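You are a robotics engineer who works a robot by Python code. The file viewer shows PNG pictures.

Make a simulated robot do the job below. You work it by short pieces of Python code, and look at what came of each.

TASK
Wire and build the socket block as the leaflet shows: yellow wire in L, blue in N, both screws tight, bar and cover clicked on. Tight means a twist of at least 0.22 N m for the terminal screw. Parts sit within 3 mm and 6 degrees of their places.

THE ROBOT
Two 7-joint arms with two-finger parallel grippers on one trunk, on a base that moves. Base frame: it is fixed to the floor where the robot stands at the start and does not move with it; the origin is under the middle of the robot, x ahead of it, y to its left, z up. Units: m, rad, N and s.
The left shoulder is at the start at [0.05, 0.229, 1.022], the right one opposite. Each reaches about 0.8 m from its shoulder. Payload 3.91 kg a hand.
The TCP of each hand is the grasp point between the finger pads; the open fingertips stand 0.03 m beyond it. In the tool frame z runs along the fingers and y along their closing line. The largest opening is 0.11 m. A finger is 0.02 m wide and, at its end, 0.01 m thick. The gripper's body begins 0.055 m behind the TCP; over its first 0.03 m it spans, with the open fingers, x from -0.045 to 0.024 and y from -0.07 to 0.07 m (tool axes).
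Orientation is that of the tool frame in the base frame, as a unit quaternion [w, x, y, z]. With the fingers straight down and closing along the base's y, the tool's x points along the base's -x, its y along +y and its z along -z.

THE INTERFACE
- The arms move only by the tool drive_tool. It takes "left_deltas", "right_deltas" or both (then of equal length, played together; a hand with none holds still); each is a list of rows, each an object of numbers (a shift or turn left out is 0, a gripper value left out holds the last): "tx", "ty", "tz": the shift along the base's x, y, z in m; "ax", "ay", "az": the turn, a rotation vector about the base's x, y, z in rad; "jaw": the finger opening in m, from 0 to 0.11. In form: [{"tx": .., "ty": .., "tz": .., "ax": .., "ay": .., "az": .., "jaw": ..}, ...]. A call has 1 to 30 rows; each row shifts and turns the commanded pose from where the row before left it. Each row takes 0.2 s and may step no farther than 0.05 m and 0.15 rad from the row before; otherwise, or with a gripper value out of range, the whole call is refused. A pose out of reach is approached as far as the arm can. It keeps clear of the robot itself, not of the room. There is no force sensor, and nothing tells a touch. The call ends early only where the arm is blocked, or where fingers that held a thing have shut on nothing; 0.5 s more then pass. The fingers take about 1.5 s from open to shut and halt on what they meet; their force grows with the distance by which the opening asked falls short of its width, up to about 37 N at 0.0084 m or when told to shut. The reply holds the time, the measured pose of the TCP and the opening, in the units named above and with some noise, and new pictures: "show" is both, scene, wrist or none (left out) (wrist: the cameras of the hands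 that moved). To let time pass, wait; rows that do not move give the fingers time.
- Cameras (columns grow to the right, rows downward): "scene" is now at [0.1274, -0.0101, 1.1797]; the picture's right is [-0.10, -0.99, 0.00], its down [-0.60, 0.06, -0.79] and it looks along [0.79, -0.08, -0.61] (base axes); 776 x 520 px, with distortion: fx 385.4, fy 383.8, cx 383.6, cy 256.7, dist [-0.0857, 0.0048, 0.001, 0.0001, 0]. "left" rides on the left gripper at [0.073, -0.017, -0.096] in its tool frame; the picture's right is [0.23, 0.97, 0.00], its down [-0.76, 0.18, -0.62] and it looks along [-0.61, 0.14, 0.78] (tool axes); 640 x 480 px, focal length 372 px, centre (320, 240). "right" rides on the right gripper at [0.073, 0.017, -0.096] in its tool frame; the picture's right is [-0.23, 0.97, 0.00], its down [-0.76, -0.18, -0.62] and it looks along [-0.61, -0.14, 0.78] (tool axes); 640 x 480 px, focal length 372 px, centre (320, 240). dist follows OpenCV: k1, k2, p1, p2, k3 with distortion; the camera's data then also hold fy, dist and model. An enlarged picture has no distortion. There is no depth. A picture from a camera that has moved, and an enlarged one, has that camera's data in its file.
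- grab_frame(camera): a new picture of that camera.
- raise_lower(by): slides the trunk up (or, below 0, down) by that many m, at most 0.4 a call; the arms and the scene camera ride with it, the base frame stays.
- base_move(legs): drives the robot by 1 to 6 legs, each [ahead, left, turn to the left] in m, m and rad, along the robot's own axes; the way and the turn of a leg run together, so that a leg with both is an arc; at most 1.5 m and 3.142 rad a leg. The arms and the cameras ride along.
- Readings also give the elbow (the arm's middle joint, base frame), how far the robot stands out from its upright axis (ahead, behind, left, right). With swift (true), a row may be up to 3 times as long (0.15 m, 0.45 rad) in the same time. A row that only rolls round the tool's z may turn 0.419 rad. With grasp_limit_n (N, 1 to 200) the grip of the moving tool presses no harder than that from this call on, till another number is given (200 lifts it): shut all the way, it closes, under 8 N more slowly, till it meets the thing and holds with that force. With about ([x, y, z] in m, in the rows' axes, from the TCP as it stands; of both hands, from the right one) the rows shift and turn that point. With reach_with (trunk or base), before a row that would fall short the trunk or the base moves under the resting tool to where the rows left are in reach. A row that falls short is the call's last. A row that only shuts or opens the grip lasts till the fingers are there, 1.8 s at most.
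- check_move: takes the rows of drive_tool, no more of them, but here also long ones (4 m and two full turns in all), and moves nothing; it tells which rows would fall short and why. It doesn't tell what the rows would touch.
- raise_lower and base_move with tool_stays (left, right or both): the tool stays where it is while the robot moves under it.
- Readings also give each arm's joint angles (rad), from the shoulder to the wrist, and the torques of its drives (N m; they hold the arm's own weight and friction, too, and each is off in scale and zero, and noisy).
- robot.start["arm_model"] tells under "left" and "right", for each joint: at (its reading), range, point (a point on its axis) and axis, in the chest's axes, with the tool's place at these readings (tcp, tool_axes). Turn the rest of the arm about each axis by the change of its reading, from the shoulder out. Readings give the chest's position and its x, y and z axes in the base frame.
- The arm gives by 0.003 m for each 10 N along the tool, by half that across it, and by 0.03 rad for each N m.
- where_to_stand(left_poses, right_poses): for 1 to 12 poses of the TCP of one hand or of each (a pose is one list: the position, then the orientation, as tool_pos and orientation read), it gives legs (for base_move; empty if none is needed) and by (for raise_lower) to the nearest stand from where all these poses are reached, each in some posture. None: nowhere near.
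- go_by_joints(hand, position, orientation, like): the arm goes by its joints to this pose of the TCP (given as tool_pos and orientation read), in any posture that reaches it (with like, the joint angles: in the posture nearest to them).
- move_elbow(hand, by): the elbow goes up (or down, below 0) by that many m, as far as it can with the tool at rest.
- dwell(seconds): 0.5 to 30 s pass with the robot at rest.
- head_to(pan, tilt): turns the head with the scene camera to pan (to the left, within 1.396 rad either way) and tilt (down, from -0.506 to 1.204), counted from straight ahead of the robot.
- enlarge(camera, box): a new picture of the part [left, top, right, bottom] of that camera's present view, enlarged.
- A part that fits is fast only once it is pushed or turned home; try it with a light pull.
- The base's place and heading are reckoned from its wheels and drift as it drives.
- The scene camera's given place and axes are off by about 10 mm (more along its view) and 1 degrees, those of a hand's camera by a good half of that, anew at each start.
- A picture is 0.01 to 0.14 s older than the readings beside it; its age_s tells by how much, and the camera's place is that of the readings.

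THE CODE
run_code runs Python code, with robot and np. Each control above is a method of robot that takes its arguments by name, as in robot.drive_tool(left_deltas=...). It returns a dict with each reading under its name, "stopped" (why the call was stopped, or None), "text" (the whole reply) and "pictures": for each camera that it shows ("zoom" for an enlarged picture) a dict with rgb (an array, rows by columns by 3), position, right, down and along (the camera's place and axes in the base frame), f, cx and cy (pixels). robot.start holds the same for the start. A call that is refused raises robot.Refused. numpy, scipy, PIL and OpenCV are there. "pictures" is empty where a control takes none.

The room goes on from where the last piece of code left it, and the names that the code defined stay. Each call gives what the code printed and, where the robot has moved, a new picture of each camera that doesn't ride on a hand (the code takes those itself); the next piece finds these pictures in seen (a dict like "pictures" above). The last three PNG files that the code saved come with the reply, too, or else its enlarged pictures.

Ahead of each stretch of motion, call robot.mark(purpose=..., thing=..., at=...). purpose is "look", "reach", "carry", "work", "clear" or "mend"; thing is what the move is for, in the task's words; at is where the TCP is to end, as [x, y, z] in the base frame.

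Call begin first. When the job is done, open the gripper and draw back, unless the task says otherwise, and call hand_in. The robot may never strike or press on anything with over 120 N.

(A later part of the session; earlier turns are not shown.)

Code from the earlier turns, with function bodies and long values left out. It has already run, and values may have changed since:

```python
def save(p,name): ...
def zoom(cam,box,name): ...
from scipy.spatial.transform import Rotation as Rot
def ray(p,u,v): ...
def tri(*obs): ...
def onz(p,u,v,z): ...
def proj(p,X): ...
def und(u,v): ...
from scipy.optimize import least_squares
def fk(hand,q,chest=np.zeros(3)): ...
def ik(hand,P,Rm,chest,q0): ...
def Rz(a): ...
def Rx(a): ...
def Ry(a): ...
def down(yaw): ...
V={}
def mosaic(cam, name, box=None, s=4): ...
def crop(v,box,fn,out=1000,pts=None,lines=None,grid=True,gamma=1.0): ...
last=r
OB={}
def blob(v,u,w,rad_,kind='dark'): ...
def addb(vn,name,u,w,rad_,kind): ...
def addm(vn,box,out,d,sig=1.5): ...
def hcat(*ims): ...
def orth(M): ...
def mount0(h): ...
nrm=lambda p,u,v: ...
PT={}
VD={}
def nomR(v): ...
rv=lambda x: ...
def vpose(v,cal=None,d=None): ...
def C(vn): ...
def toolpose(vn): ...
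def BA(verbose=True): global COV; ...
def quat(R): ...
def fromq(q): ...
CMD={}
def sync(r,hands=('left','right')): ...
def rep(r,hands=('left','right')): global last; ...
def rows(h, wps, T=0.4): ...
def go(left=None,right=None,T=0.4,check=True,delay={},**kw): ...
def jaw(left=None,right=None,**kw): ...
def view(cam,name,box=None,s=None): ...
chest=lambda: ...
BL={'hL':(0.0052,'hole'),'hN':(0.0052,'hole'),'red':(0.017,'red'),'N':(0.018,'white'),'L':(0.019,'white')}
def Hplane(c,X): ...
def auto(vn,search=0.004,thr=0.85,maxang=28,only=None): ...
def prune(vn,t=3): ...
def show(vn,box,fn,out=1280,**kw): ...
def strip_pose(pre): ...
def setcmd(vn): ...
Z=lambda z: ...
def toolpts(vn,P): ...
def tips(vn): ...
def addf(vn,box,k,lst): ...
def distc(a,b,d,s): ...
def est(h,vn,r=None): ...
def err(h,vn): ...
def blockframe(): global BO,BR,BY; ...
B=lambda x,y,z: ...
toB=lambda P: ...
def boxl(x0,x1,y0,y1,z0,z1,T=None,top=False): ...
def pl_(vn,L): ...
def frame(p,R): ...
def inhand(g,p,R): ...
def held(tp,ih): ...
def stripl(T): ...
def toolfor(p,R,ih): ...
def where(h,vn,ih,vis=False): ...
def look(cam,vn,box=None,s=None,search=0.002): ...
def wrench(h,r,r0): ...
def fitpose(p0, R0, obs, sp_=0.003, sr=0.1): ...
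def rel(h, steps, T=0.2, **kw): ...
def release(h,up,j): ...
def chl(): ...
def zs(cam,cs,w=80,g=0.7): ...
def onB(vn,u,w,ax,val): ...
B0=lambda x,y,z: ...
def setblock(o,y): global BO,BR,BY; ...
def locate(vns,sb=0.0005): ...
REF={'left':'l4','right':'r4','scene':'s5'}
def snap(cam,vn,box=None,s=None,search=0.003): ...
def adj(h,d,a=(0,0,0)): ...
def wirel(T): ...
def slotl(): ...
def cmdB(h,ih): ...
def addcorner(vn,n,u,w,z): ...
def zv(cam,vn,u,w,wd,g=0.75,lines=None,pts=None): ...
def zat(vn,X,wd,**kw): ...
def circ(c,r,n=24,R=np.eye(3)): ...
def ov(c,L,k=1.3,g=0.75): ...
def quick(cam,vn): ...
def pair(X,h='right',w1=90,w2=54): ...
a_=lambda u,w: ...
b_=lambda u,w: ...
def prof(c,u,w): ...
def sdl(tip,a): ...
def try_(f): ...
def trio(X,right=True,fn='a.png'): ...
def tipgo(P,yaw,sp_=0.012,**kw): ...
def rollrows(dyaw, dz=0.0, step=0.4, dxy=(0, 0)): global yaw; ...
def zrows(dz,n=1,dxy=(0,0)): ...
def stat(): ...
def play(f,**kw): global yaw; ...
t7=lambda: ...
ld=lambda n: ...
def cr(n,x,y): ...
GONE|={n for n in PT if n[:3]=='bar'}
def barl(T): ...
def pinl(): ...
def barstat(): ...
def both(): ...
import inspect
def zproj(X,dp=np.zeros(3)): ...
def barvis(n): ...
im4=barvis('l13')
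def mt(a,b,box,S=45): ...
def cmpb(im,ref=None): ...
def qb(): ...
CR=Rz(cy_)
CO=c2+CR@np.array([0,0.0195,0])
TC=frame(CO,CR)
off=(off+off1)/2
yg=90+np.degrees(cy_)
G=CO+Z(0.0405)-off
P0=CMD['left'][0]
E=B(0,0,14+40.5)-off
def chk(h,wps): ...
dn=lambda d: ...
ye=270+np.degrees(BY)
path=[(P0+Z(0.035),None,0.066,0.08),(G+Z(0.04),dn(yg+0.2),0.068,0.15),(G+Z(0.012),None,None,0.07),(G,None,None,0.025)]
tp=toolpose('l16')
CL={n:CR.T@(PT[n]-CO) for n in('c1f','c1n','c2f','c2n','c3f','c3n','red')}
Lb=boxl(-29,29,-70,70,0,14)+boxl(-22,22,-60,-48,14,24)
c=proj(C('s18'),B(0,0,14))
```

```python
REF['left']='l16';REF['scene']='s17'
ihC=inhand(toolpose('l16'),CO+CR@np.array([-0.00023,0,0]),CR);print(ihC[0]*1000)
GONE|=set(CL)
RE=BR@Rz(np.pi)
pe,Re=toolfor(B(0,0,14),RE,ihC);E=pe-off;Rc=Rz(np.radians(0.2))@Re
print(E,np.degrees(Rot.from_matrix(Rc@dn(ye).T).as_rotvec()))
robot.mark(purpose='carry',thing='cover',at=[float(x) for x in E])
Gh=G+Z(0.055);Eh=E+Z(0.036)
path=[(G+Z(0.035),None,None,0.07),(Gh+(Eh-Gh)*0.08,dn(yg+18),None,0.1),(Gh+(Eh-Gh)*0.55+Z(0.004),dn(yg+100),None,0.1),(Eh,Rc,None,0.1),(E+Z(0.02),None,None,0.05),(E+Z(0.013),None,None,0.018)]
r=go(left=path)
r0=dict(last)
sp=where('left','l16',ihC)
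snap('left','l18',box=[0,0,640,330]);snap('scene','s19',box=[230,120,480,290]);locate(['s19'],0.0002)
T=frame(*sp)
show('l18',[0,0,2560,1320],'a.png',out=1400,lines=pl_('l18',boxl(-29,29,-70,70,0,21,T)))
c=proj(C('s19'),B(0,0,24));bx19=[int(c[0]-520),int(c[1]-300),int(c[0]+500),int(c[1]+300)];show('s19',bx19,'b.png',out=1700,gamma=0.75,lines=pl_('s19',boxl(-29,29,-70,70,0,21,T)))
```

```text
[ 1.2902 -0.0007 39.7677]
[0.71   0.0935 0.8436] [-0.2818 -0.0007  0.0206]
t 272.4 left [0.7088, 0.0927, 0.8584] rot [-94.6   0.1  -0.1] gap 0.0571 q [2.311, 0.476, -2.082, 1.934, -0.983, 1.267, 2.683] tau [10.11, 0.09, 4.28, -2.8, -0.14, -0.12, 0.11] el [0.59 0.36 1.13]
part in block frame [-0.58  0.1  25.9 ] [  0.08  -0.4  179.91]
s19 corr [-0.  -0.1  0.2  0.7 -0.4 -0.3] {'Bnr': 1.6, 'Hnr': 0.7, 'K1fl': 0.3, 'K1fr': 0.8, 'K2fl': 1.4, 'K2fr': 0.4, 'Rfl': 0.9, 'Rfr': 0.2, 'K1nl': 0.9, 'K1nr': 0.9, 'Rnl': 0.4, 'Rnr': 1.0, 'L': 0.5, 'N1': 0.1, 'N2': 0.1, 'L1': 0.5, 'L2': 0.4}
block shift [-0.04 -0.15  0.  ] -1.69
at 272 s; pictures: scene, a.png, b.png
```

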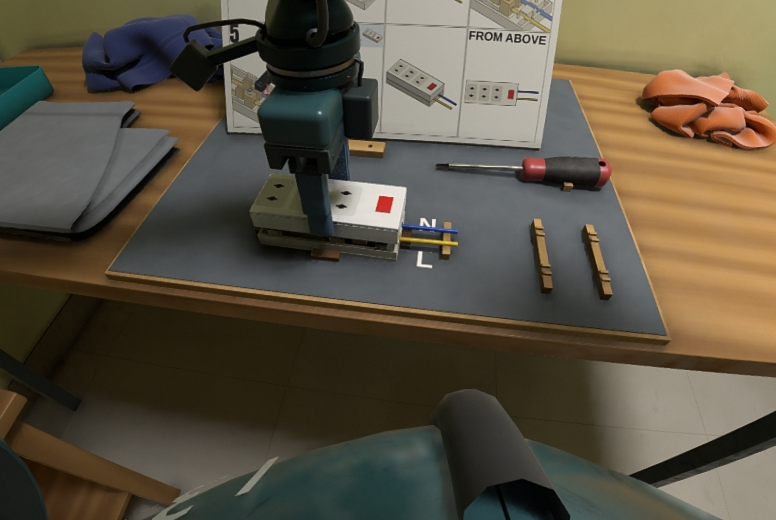

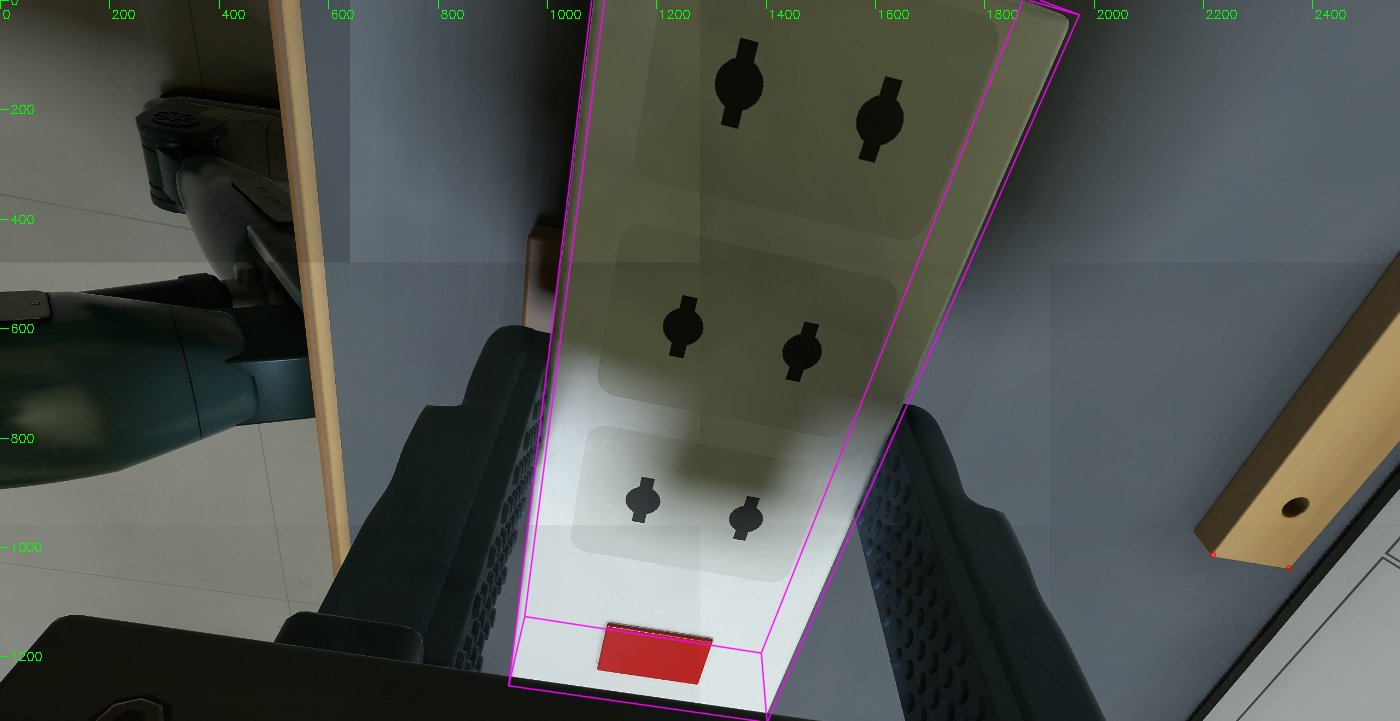

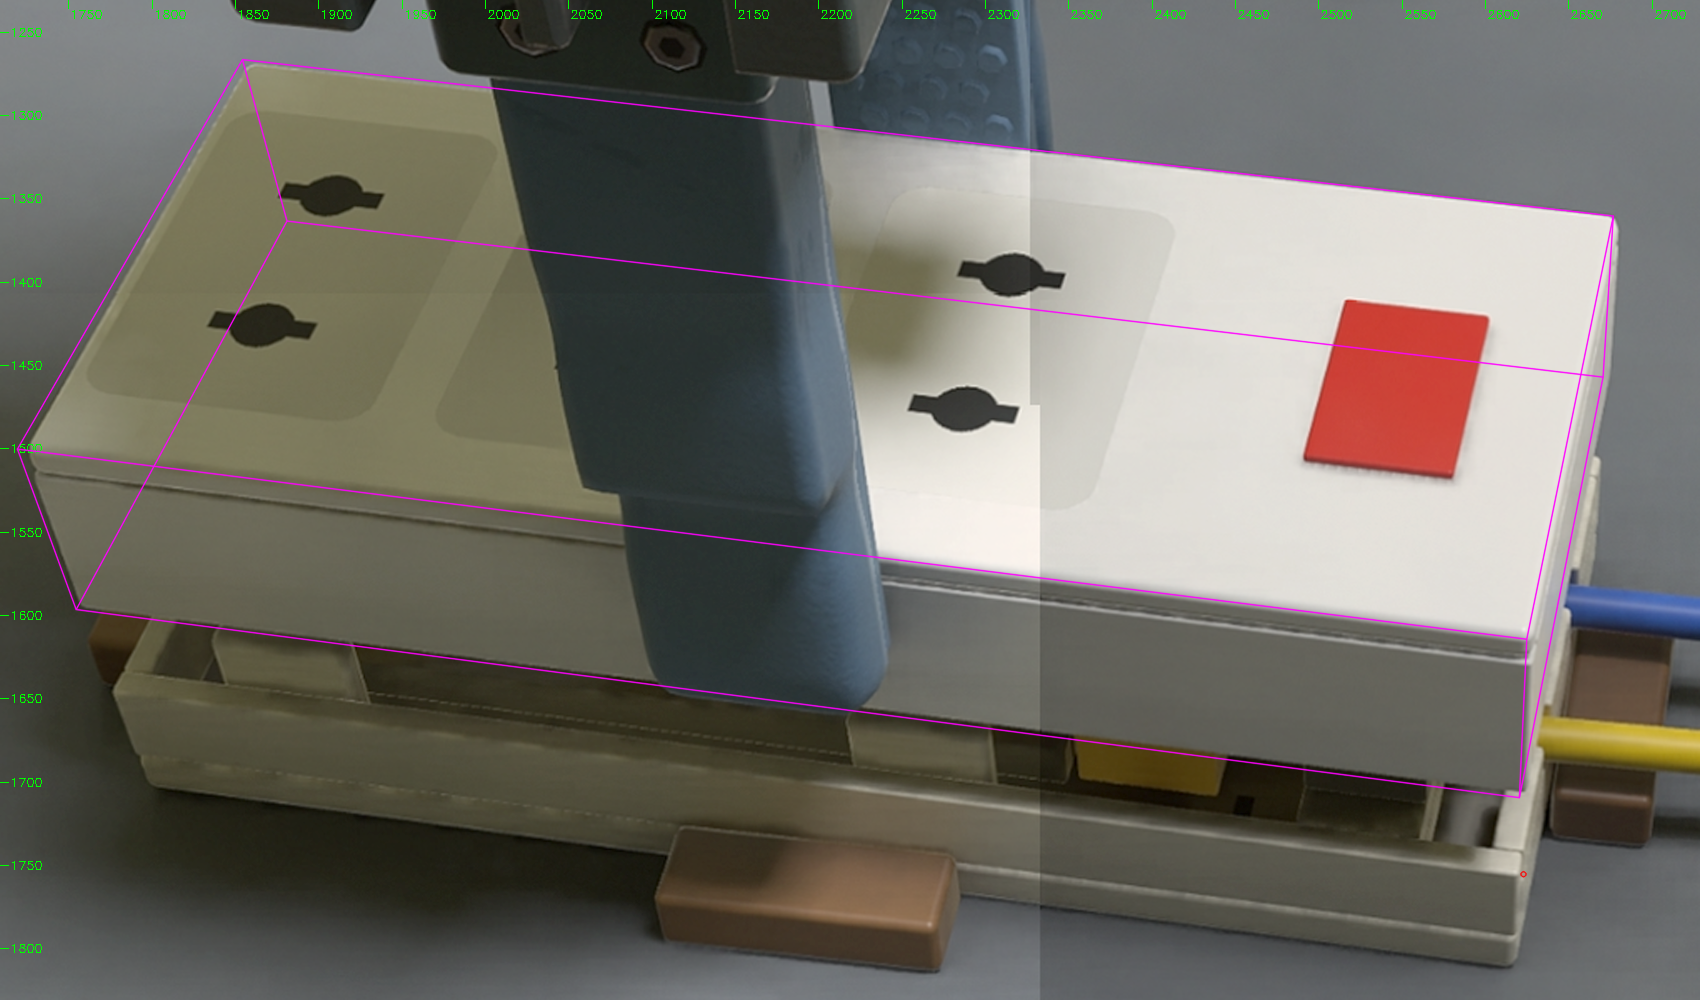

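```python
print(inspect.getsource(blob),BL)
def covfit(ln,sn,sp,extra={}):
    T=frame(*sp);cs=C(sn);ob={}
    for n in('c1f','c1n','c3f','c3n'):
        X=T(*(CL[n]*1000));u,w=proj(cs,X);k=cs['f']/((X-cs['position'])@cs['along'])
        b=blob(V[sn],u,w,BL[n][0]*k,BL[n][1])
        if b is not None: ob[n]=np.array(b[:2])
    # left camera rigid to the cover (as in l16/l17)
    t0,R0=mount0('left');vl=V[ln];ff=C(ln)['f']
    lo={n:(PT[n],np.array(OB[ln][n][:2])) for n in OB.get(ln,{}) if n in('Hnr','Hfr','Hnl','Hfl')};lo.update(extra)
    def f(x):
        p,R=sp[0]+x[:3],rv(x[3:])@sp[1];o=[x[:3]/0.001,x[3:]/0.004]
        for n in ob: o.append((proj(cs,p+R@CL[n])-ob[n])/0.5)
        pt,Rt=toolfor(p,R,ihC);pc,Rcam=pt+Rt@t0,Rt@R0
        for n,(X,uv) in lo.items():
            P=(X-pc)@Rcam;o.append((P[:2]/P[2]*ff+[vl['cx'],vl['cy']]-uv)/3)
        return np.concatenate(o)
    s=least_squares(f,np.zeros(6),x_scale=1e-3);print('res',s.fun.round(1),list(ob),list(lo))
    cov=np.linalg.inv(s.jac.T@s.jac);print('sd',(np.sqrt(np.diag(cov))*1000).round(2))
    p,R=sp[0]+s.x[:3],rv(s.x[3:])@sp[1];print('cover',toB(p),np.degrees(BR.T@Rot.from_matrix(R@(BR@Rz(np.pi)).T).as_rotvec()).round(2));return p,R
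pc_,Rc_=covfit('l18','s19',sp)
T=frame(pc_,Rc_)
crop('s19',bx19,'b.png',out=1700,gamma=0.75,lines=pl_('s19',boxl(-29,29,-70,70,0,21,T)+boxl(-29,29,-70,70,0,14)))
# near stop corners
k=1700/1000;c=proj(C('s18'),B(0,0,14));o_=np.array([int(c[0]-500),int(c[1]-220)])
for z_ in(6,7,8): print(z_,[toB(onz(C('s18'),*(np.array(p)/k+o_),0.7909+z_/1000)) for p in[(625,708),(915,741)]])
print([toB(onz(C('s18'),*(np.array(p)/k+o_),0.7909)) for p in[(631,749),(915,783)]])
crop('l18',[880,340,1120,660],'a.png',out=900,gamma=0.6)
```

```text
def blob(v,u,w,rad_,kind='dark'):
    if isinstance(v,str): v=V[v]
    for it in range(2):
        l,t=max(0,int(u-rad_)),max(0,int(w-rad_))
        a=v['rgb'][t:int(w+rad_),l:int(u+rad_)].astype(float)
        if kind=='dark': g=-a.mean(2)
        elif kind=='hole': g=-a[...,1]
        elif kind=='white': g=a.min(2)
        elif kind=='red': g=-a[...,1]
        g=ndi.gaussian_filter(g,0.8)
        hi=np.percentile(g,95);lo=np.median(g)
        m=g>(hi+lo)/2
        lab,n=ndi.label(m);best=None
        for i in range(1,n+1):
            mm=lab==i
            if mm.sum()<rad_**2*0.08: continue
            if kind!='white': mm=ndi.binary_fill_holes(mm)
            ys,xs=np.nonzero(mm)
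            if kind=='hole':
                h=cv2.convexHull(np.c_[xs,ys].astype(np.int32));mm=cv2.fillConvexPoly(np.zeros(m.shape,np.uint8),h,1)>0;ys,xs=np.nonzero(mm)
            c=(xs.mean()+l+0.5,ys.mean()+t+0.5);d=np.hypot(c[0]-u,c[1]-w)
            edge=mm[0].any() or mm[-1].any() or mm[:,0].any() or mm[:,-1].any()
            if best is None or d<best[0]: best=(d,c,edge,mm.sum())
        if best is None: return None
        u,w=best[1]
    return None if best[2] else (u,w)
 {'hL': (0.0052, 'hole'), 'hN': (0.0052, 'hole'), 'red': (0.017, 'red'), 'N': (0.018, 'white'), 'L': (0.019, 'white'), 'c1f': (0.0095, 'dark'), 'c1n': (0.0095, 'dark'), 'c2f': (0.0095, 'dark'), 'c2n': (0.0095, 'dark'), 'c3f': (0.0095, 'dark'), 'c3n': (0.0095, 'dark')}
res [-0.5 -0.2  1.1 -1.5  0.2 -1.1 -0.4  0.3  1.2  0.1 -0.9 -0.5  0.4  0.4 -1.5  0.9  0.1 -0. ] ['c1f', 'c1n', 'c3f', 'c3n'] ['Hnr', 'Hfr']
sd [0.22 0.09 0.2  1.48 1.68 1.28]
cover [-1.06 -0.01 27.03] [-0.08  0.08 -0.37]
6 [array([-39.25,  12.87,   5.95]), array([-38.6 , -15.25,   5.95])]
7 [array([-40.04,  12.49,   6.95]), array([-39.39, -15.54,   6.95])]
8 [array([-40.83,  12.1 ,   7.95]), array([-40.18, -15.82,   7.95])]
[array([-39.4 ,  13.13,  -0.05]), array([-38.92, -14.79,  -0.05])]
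at 272 s; pictures: b.png, a.png
```

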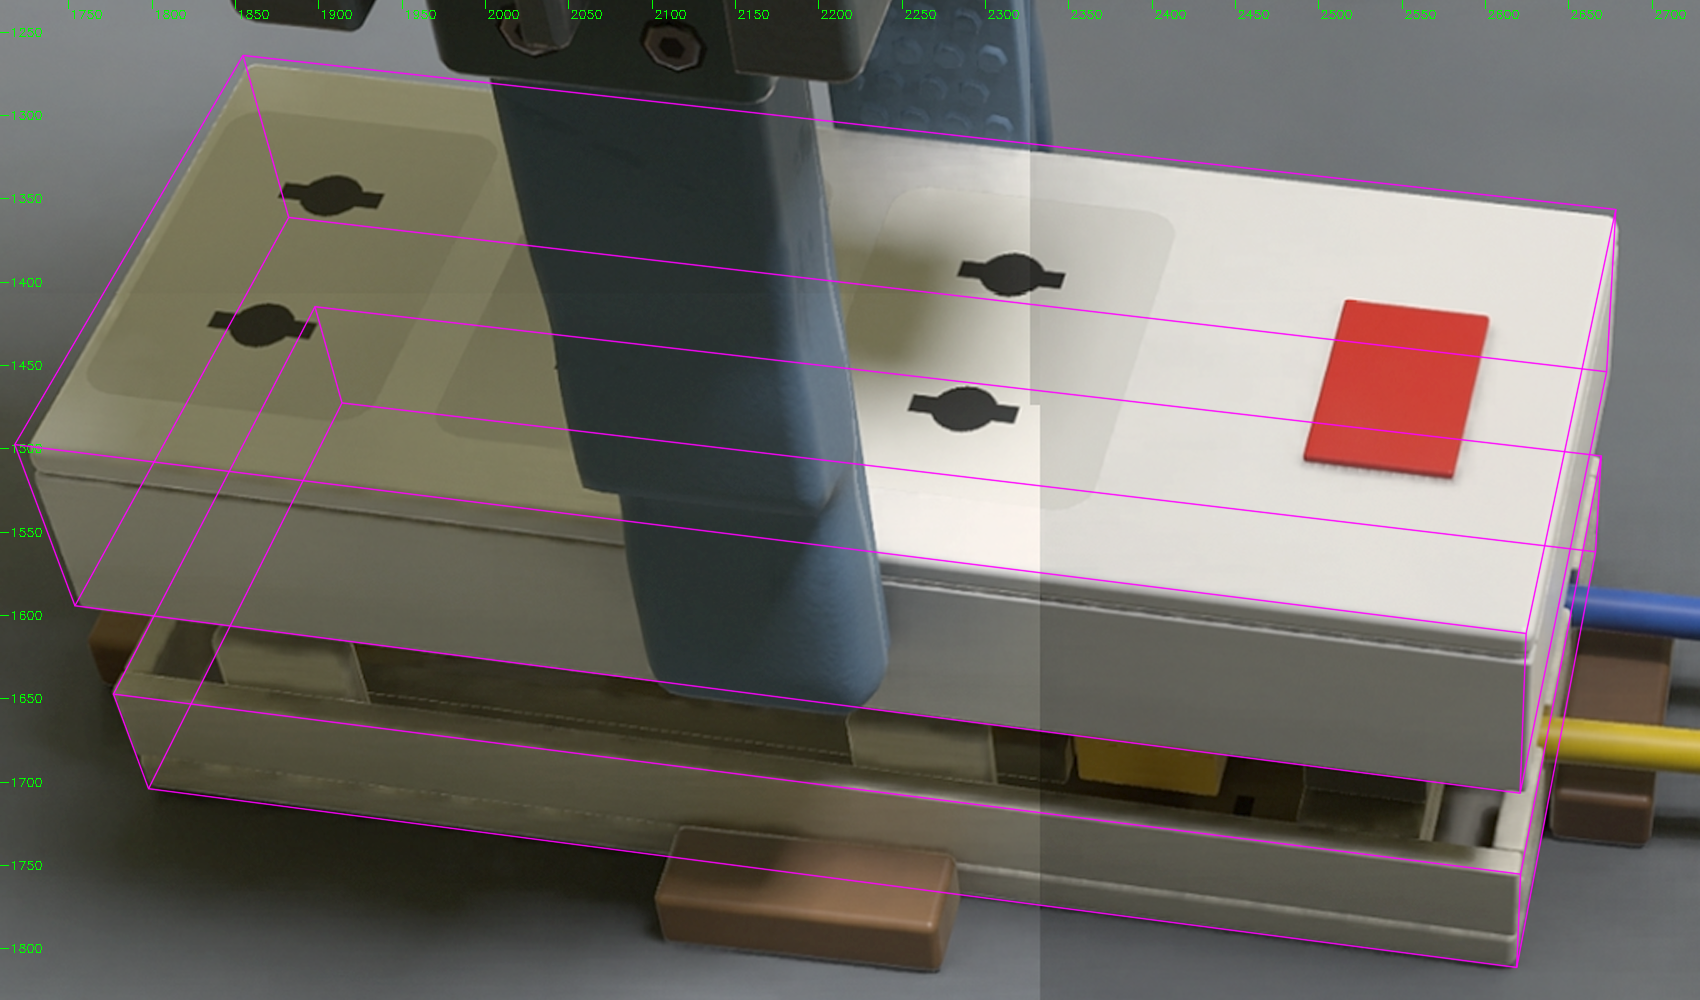

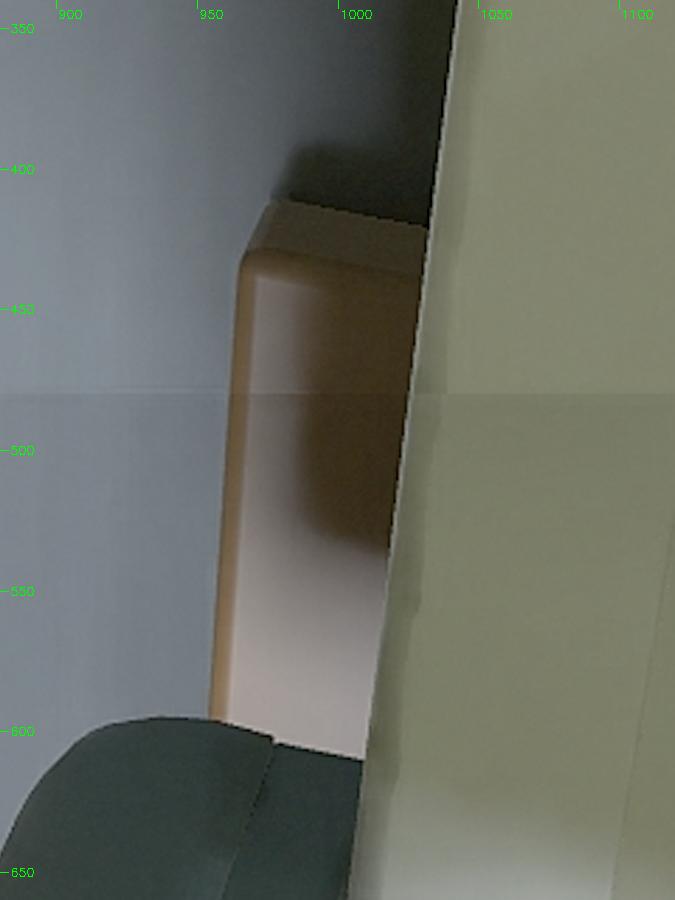

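```python
t0_,R0_=mount0('left');pt,Rt=toolfor(pc_,Rc_,ihC)
VD['l18']=np.r_[pt+Rt@t0_-V['l18']['position'],Rot.from_matrix(Rt@R0_@nomR(V['l18']).T).as_rotvec()];REF['left']='l18'
xs=toB(onz(C('l18'),965.7,433.2,0.7909+0.0055));print('stop edge',xs)
dx=1.06+0.5*np.clip(xs[0]+39.5,-1,1);print(dx)
r=rel('left',[((dx,0.1,-4.5),(0.05,-0.05,0.35),0.015),((0,0,-6.5),None,0.009)])
def covvis(n):
    sp=where('left','l18',ihC);print(wrench('left',last,r0))
    snap('left',n,box=[0,0,640,330]);snap('scene',n+'s',box=[230,120,480,290]);locate([n+'s'],0.0002)
    p,R=covfit(n,n+'s',sp);cmdB('left',ihC)
    return crop(n+'s',bx19,None,out=1700,gamma=0.7)
k1=covvis('l19');save(k1,'a.png')
```

```text
stop edge [-40.2   12.04   5.45]
0.7099999999999986
t 273.9 left [0.7095, 0.0926, 0.847] rot [-94.1   0.   -0.2] gap 0.0571 q [2.295, 0.473, -2.096, 1.943, -1.004, 1.241, 2.7] tau [10.07, 0.2, 4.31, -2.39, -0.08, -0.21, 0.1] el [0.59 0.36 1.12]
part in block frame [ 0.18  0.02 16.45] [   0.03   -0.29 -179.83]
[ 1.63 -0.82  0.49  0.26  0.28  0.01]
l19s corr [-0.  -0.1  0.2  0.6 -0.5 -0.2] {'Hnr': 0.7, 'K1fl': 0.3, 'K1fr': 0.8, 'K2fl': 1.3, 'K2fr': 0.2, 'Rfl': 1.1, 'Rfr': 0.3, 'K1nl': 0.9, 'K1nr': 0.9, 'Rnl': 0.5, 'Rnr': 1.0, 'L': 0.4, 'N1': 0.2, 'N2': 0.1, 'L1': 0.5, 'L2': 0.4}
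block shift [-0.04 -0.15  0.  ] -1.69
res [-0.4  0.  -0.3  0.   0.1 -0.5 -0.6  0.4  1.1 -0.5 -0.8 -0.1  0.4  0.3 -1.3  0.6  0.6 -0.3] ['c1f', 'c1n', 'c3f', 'c3n'] ['Hnr', 'Hfr']
sd [0.22 0.09 0.21 1.56 1.7  1.3 ]
cover [-0.25 -0.01 16.19] [-0.18  0.01  0.05]
cmd part [ 1.08  0.66 14.89] [   0.08    0.08 -179.47]
at 274 s; pictures: scene, a.png
```

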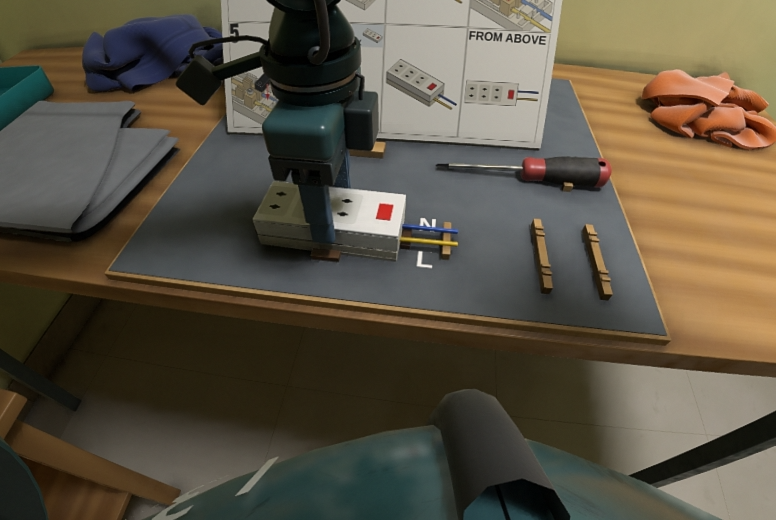

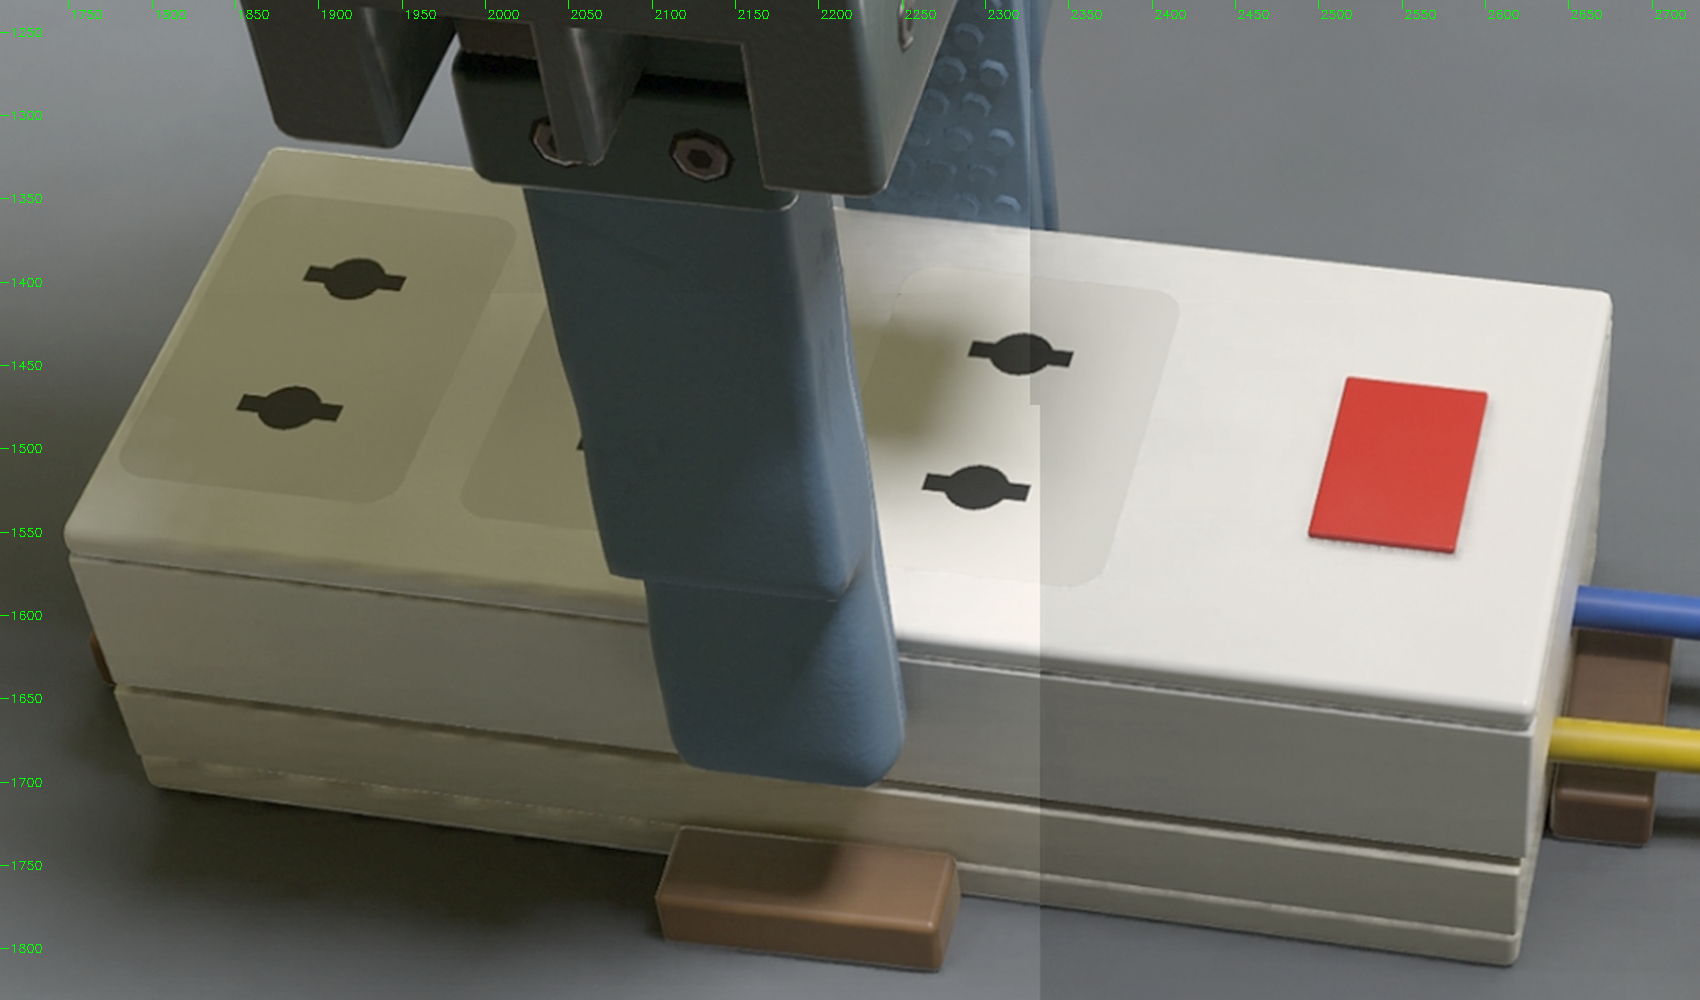

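```python
robot.mark(purpose='work',thing='cover',at=[float(x) for x in CMD['left'][0]-Z(0.0022)])
r=rel('left',[((0.1,0,-3),(0.1,0,0),0.007),((0,0,-9.5),None,0.012)])
k2=covvis('l20');save(k2,'a.png')
```

```text
t 275.7 left [0.71, 0.0946, 0.846] rot [-94.1  -0.1  -0.2] gap 0.0571 q [2.29, 0.475, -2.098, 1.944, -1.009, 1.237, 2.698] tau [1.59, -2.18, -1.87, 0.04, -0.77, -0.88, 0.12] el [0.59 0.36 1.12]
part in block frame [-0.29 -1.04 14.09] [  -0.     -0.44 -179.93]
[-3.59  1.66 26.91  0.17  0.22 -0.01]
l20s corr [-1.1 -0.2  0.8  0.5 -1.1 -0.7] {'Hnr': 1.4, 'K1fl': 0.4, 'K1fr': 1.1, 'K2fl': 1.2, 'K2fr': 0.2, 'Rfl': 1.0, 'Rfr': 0.3, 'K1nl': 1.2, 'K1nr': 1.3, 'Rnl': 0.1, 'Rnr': 1.1, 'L': 0.6, 'N1': 0.4, 'N2': 0.4, 'L1': 0.4, 'L2': 0.4}
block shift [-0.04 -0.15  0.  ] -1.69
res [ 0.1  1.4  0.8 -0.3 -0.3 -0.3 -0.4  0.5  1.  -0.6 -0.9  0.1  0.5  0.1 -1.2  0.8  0.9 -0.1] ['c1f', 'c1n', 'c3f', 'c3n'] ['Hnr', 'Hfr']
sd [0.22 0.09 0.21 1.57 1.7  1.3 ]
cover [-0.28  0.35 14.85] [-0.35 -0.08  0.01]
cmd part [1.18 0.73 2.39] [   0.08    0.23 -179.47]
at 276 s; pictures: scene, a.png
```

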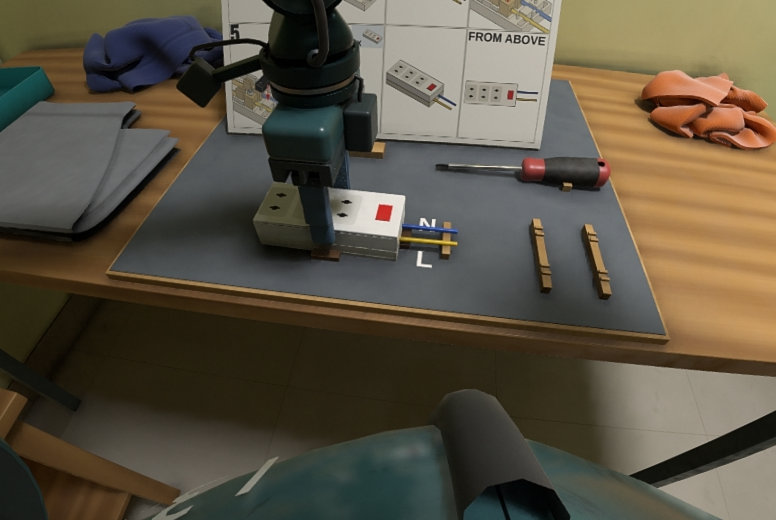

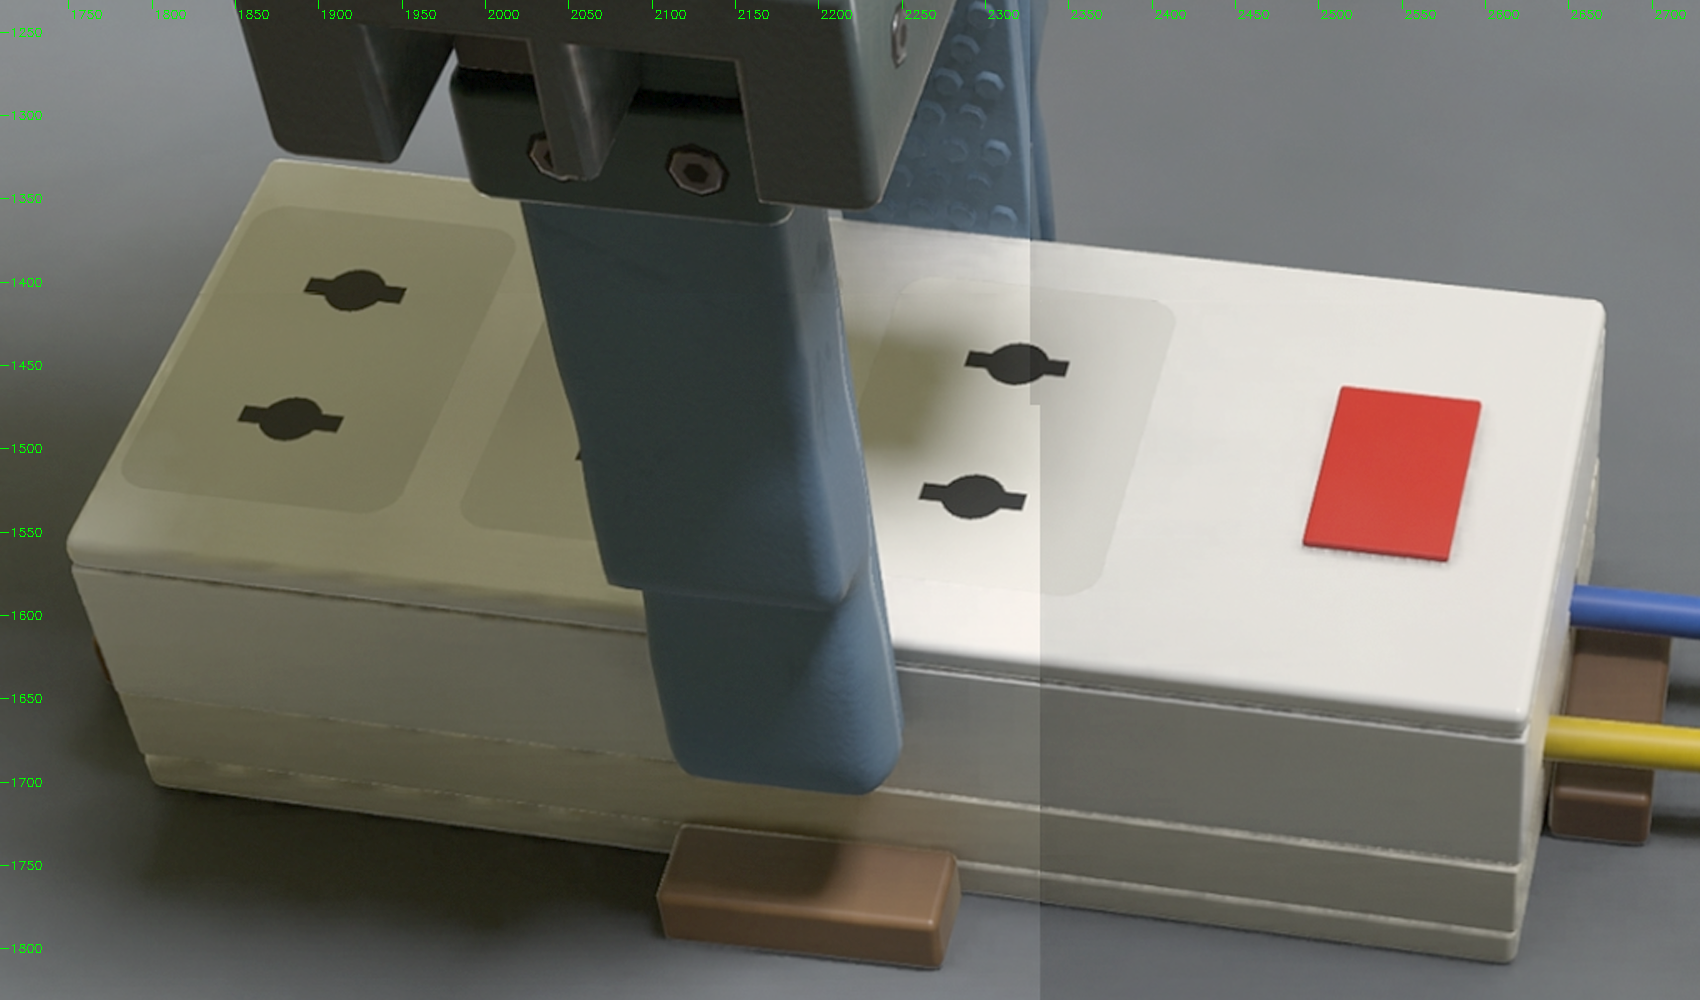

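```python
Lh=boxl(-29,29,-70,70,14,35)
ims=[];ims2=[]
for P in(B(-29,70,17),B(-20,-70,17)):
    c=proj(C('l20s'),P);b=[int(c[0]-90),int(c[1]-130),int(c[0]+90),int(c[1]+130)]
    ims.append(crop('l20s',b,None,out=1100,gamma=0.7,lines=pl_('l20s',Lh)));ims2.append(crop('l20s',b,None,out=1100,gamma=0.7))
save(hcat(*ims),'a.png');save(hcat(*ims2),'b.png')
for n in('l17','l18','l19','l20'):
    o=[]
    for m in('c2f','c2n','c3f','c3n'):
        u,w=OB['l17'][m][:2];o.append(np.array(blob(V[n],u,w,110,'dark'))-[u,w])
    print(n,np.round(o,1).tolist())
cmpim=np.concatenate([zs('left',[(335,170)],100,0.8),zs('scene',[(395,247)],44,0.9)[:,68:708]]);save(hcat(im4[480:],cmpim[480:]),'c.png')
```

```text
l17 [[0.0, 0.0], [0.0, 0.0], [-0.0, 0.0], [0.0, -0.0]]
l18 [[0.1, -0.1], [0.1, -0.1], [0.0, -0.2], [-0.0, -0.1]]
l19 [[0.1, -0.1], [0.0, -0.1], [-0.0, -0.2], [-0.1, -0.1]]
l20 [[-0.1, -0.2], [-0.1, -0.2], [-0.2, -0.3], [-0.2, -0.2]]
at 276 s; pictures: a.png, b.png, c.png
```

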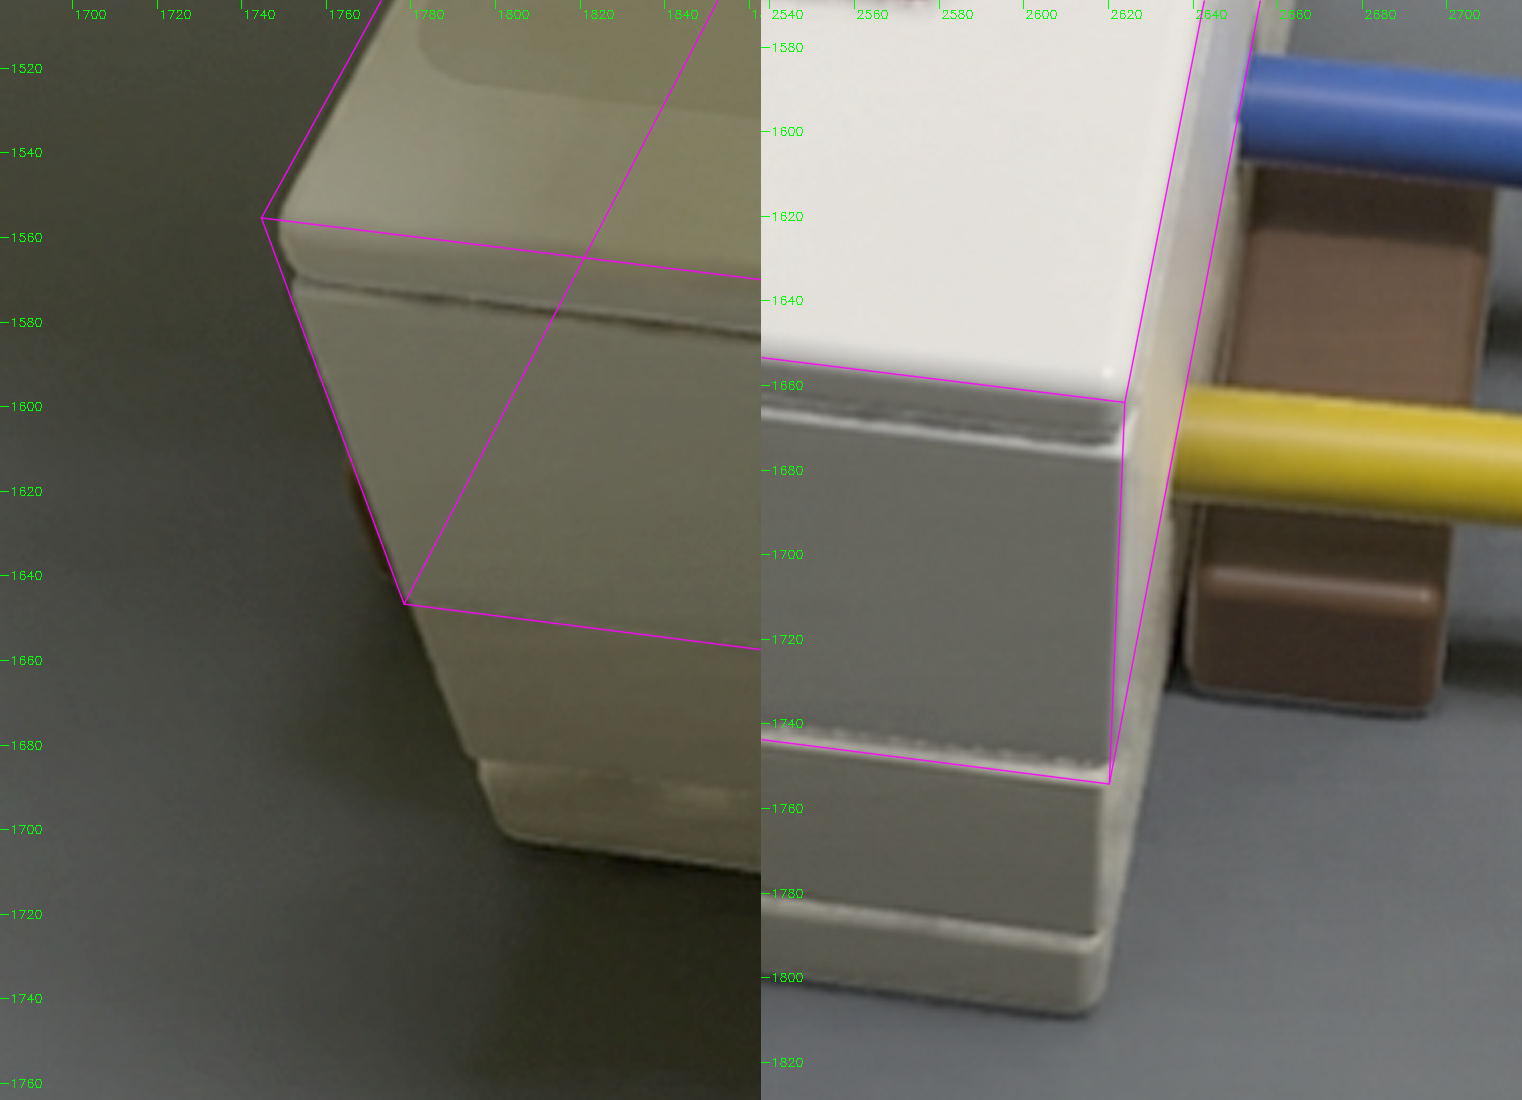

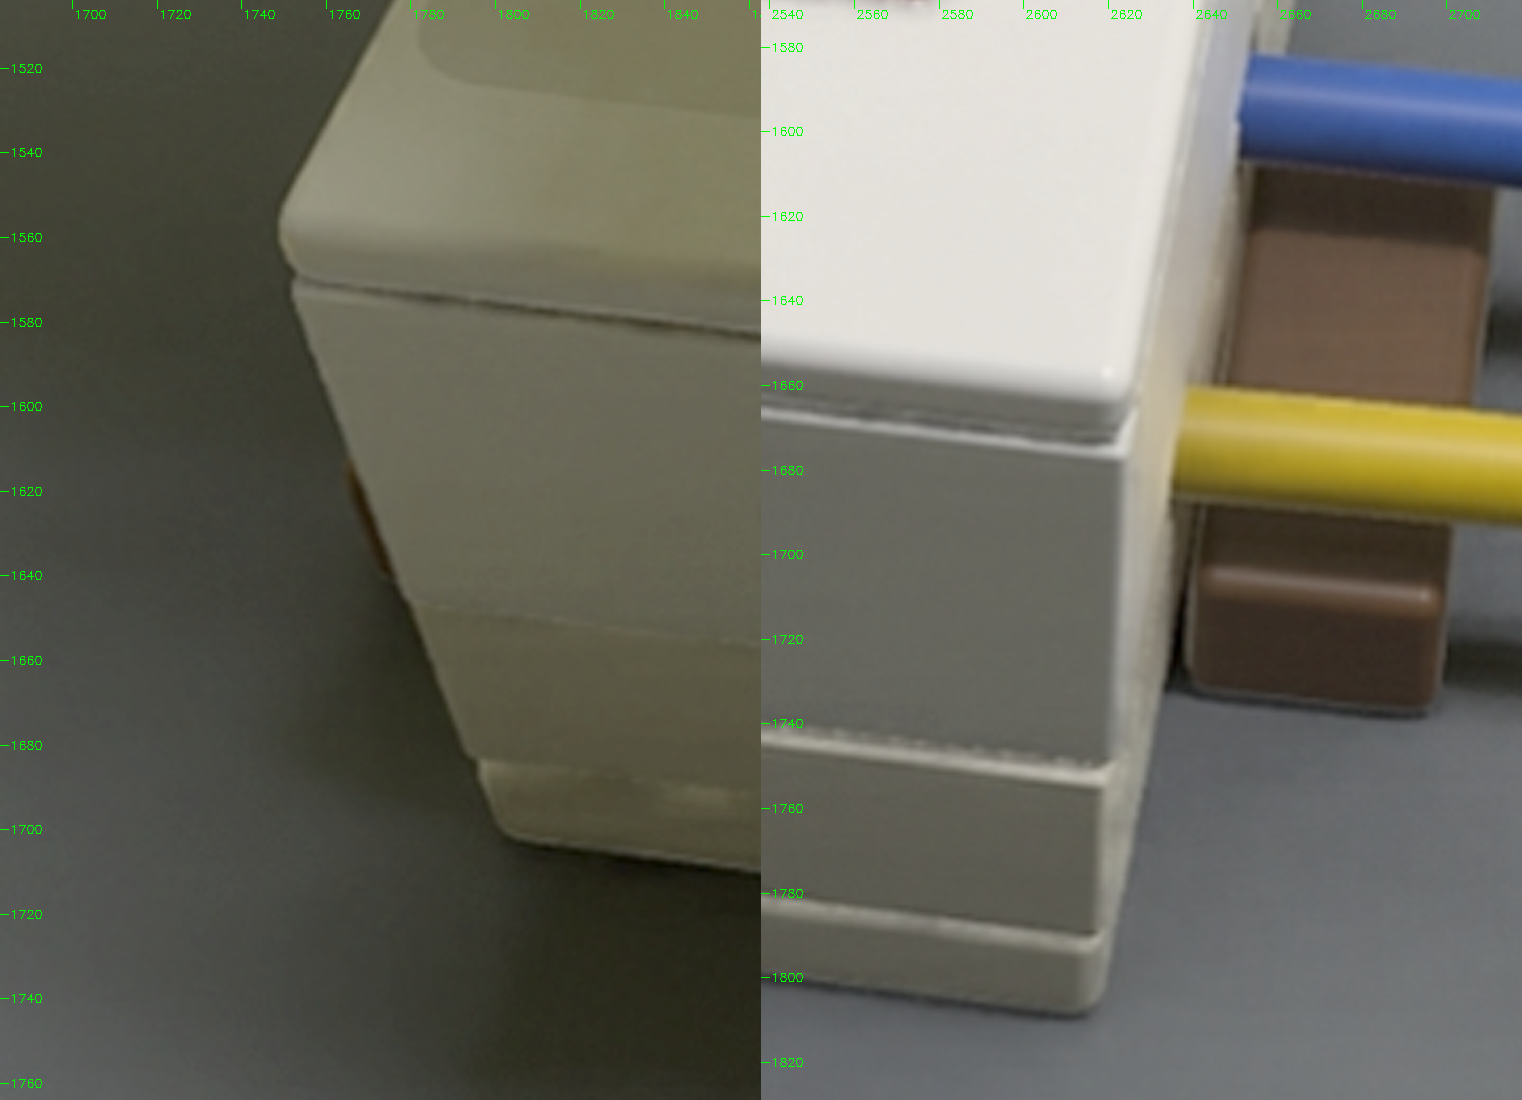

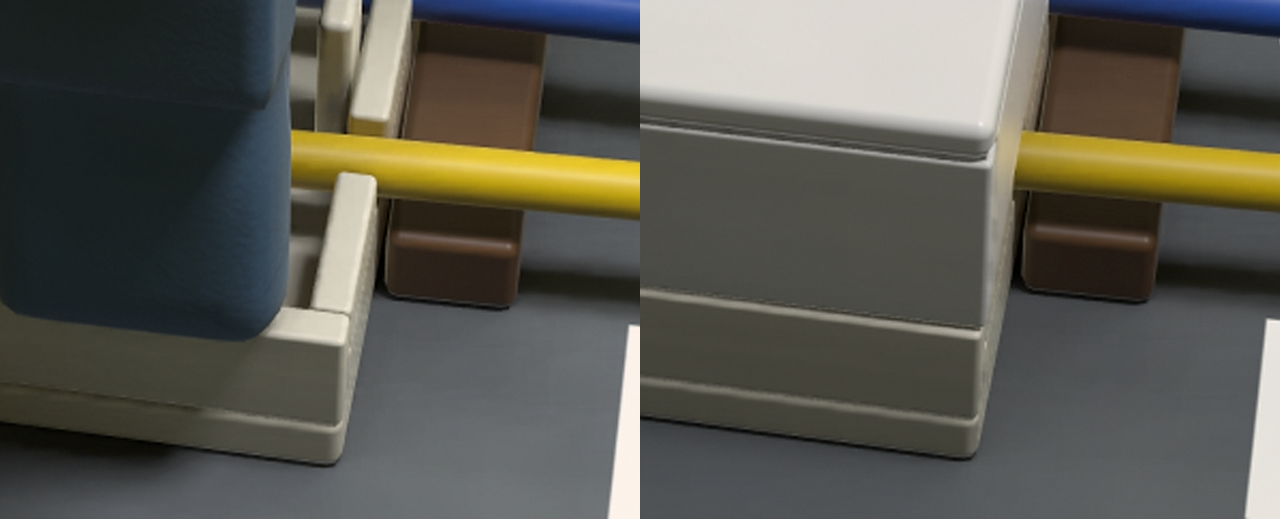

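```python
def ends():
    a=zs('scene',[(268,232),(395,243)],44,0.75);return a
e0=ends()
r=rel('left',[((0,0,-4),(0.5,0,0),0.008)])
k3=covvis('l21');e1=ends()
save(np.concatenate([e0,e1]),'a.png')
print([ (np.array(blob(V['l21'],*OB['l17'][m][:2],110,'dark'))-OB['l17'][m][:2]).round(1) for m in('c2f','c2n','c3f','c3n')])
```

```text
t 276.6 left [0.7099, 0.0945, 0.8459] rot [-94.   -0.2  -0.1] gap 0.0571 q [2.288, 0.471, -2.098, 1.941, -1.011, 1.237, 2.7] tau [-1.59, -4.95, -2.92, 1.24, -0.67, -1.56, 0.15] el [0.59 0.36 1.12]
part in block frame [ 0.11 -1.31 13.52] [   0.08   -0.24 -179.89]
[-5.29  9.52 36.49 -0.66  0.06 -0.04]
l21s corr [-1.5  0.   1.   0.6 -1.4 -0.2] {'Hnr': 1.4, 'K1fl': 0.4, 'K1fr': 1.0, 'K2fl': 1.1, 'K2fr': 0.3, 'Rfl': 1.1, 'Rfr': 0.3, 'K1nl': 1.5, 'K1nr': 1.5, 'Rnl': 0.0, 'Rnr': 0.9, 'L': 0.6, 'N1': 0.4, 'N2': 0.3, 'L1': 0.4, 'L2': 0.4}
block shift [-0.04 -0.15  0.  ] -1.69
res [-0.3  1.7  1.4 -0.6  0.1 -0.5 -0.7  0.5  1.3 -0.3 -0.7 -0.1  0.5  0.1 -0.8  0.7] ['c1f', 'c1n', 'c3f', 'c3n'] ['Hnr']
sd [0.25 0.1  0.23 1.7  2.21 1.49]
cover [-0.33  0.32 14.89] [-0.3  -0.05  0.01]
cmd part [ 1.18  1.07 -1.6 ] [   0.08    1.02 -179.47]
[array([-0.1, -0.3]), array([-0.1, -0.3]), array([-0.2, -0.6]), array([-0.4, -0.5])]
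at 277 s; pictures: scene, a.png
```

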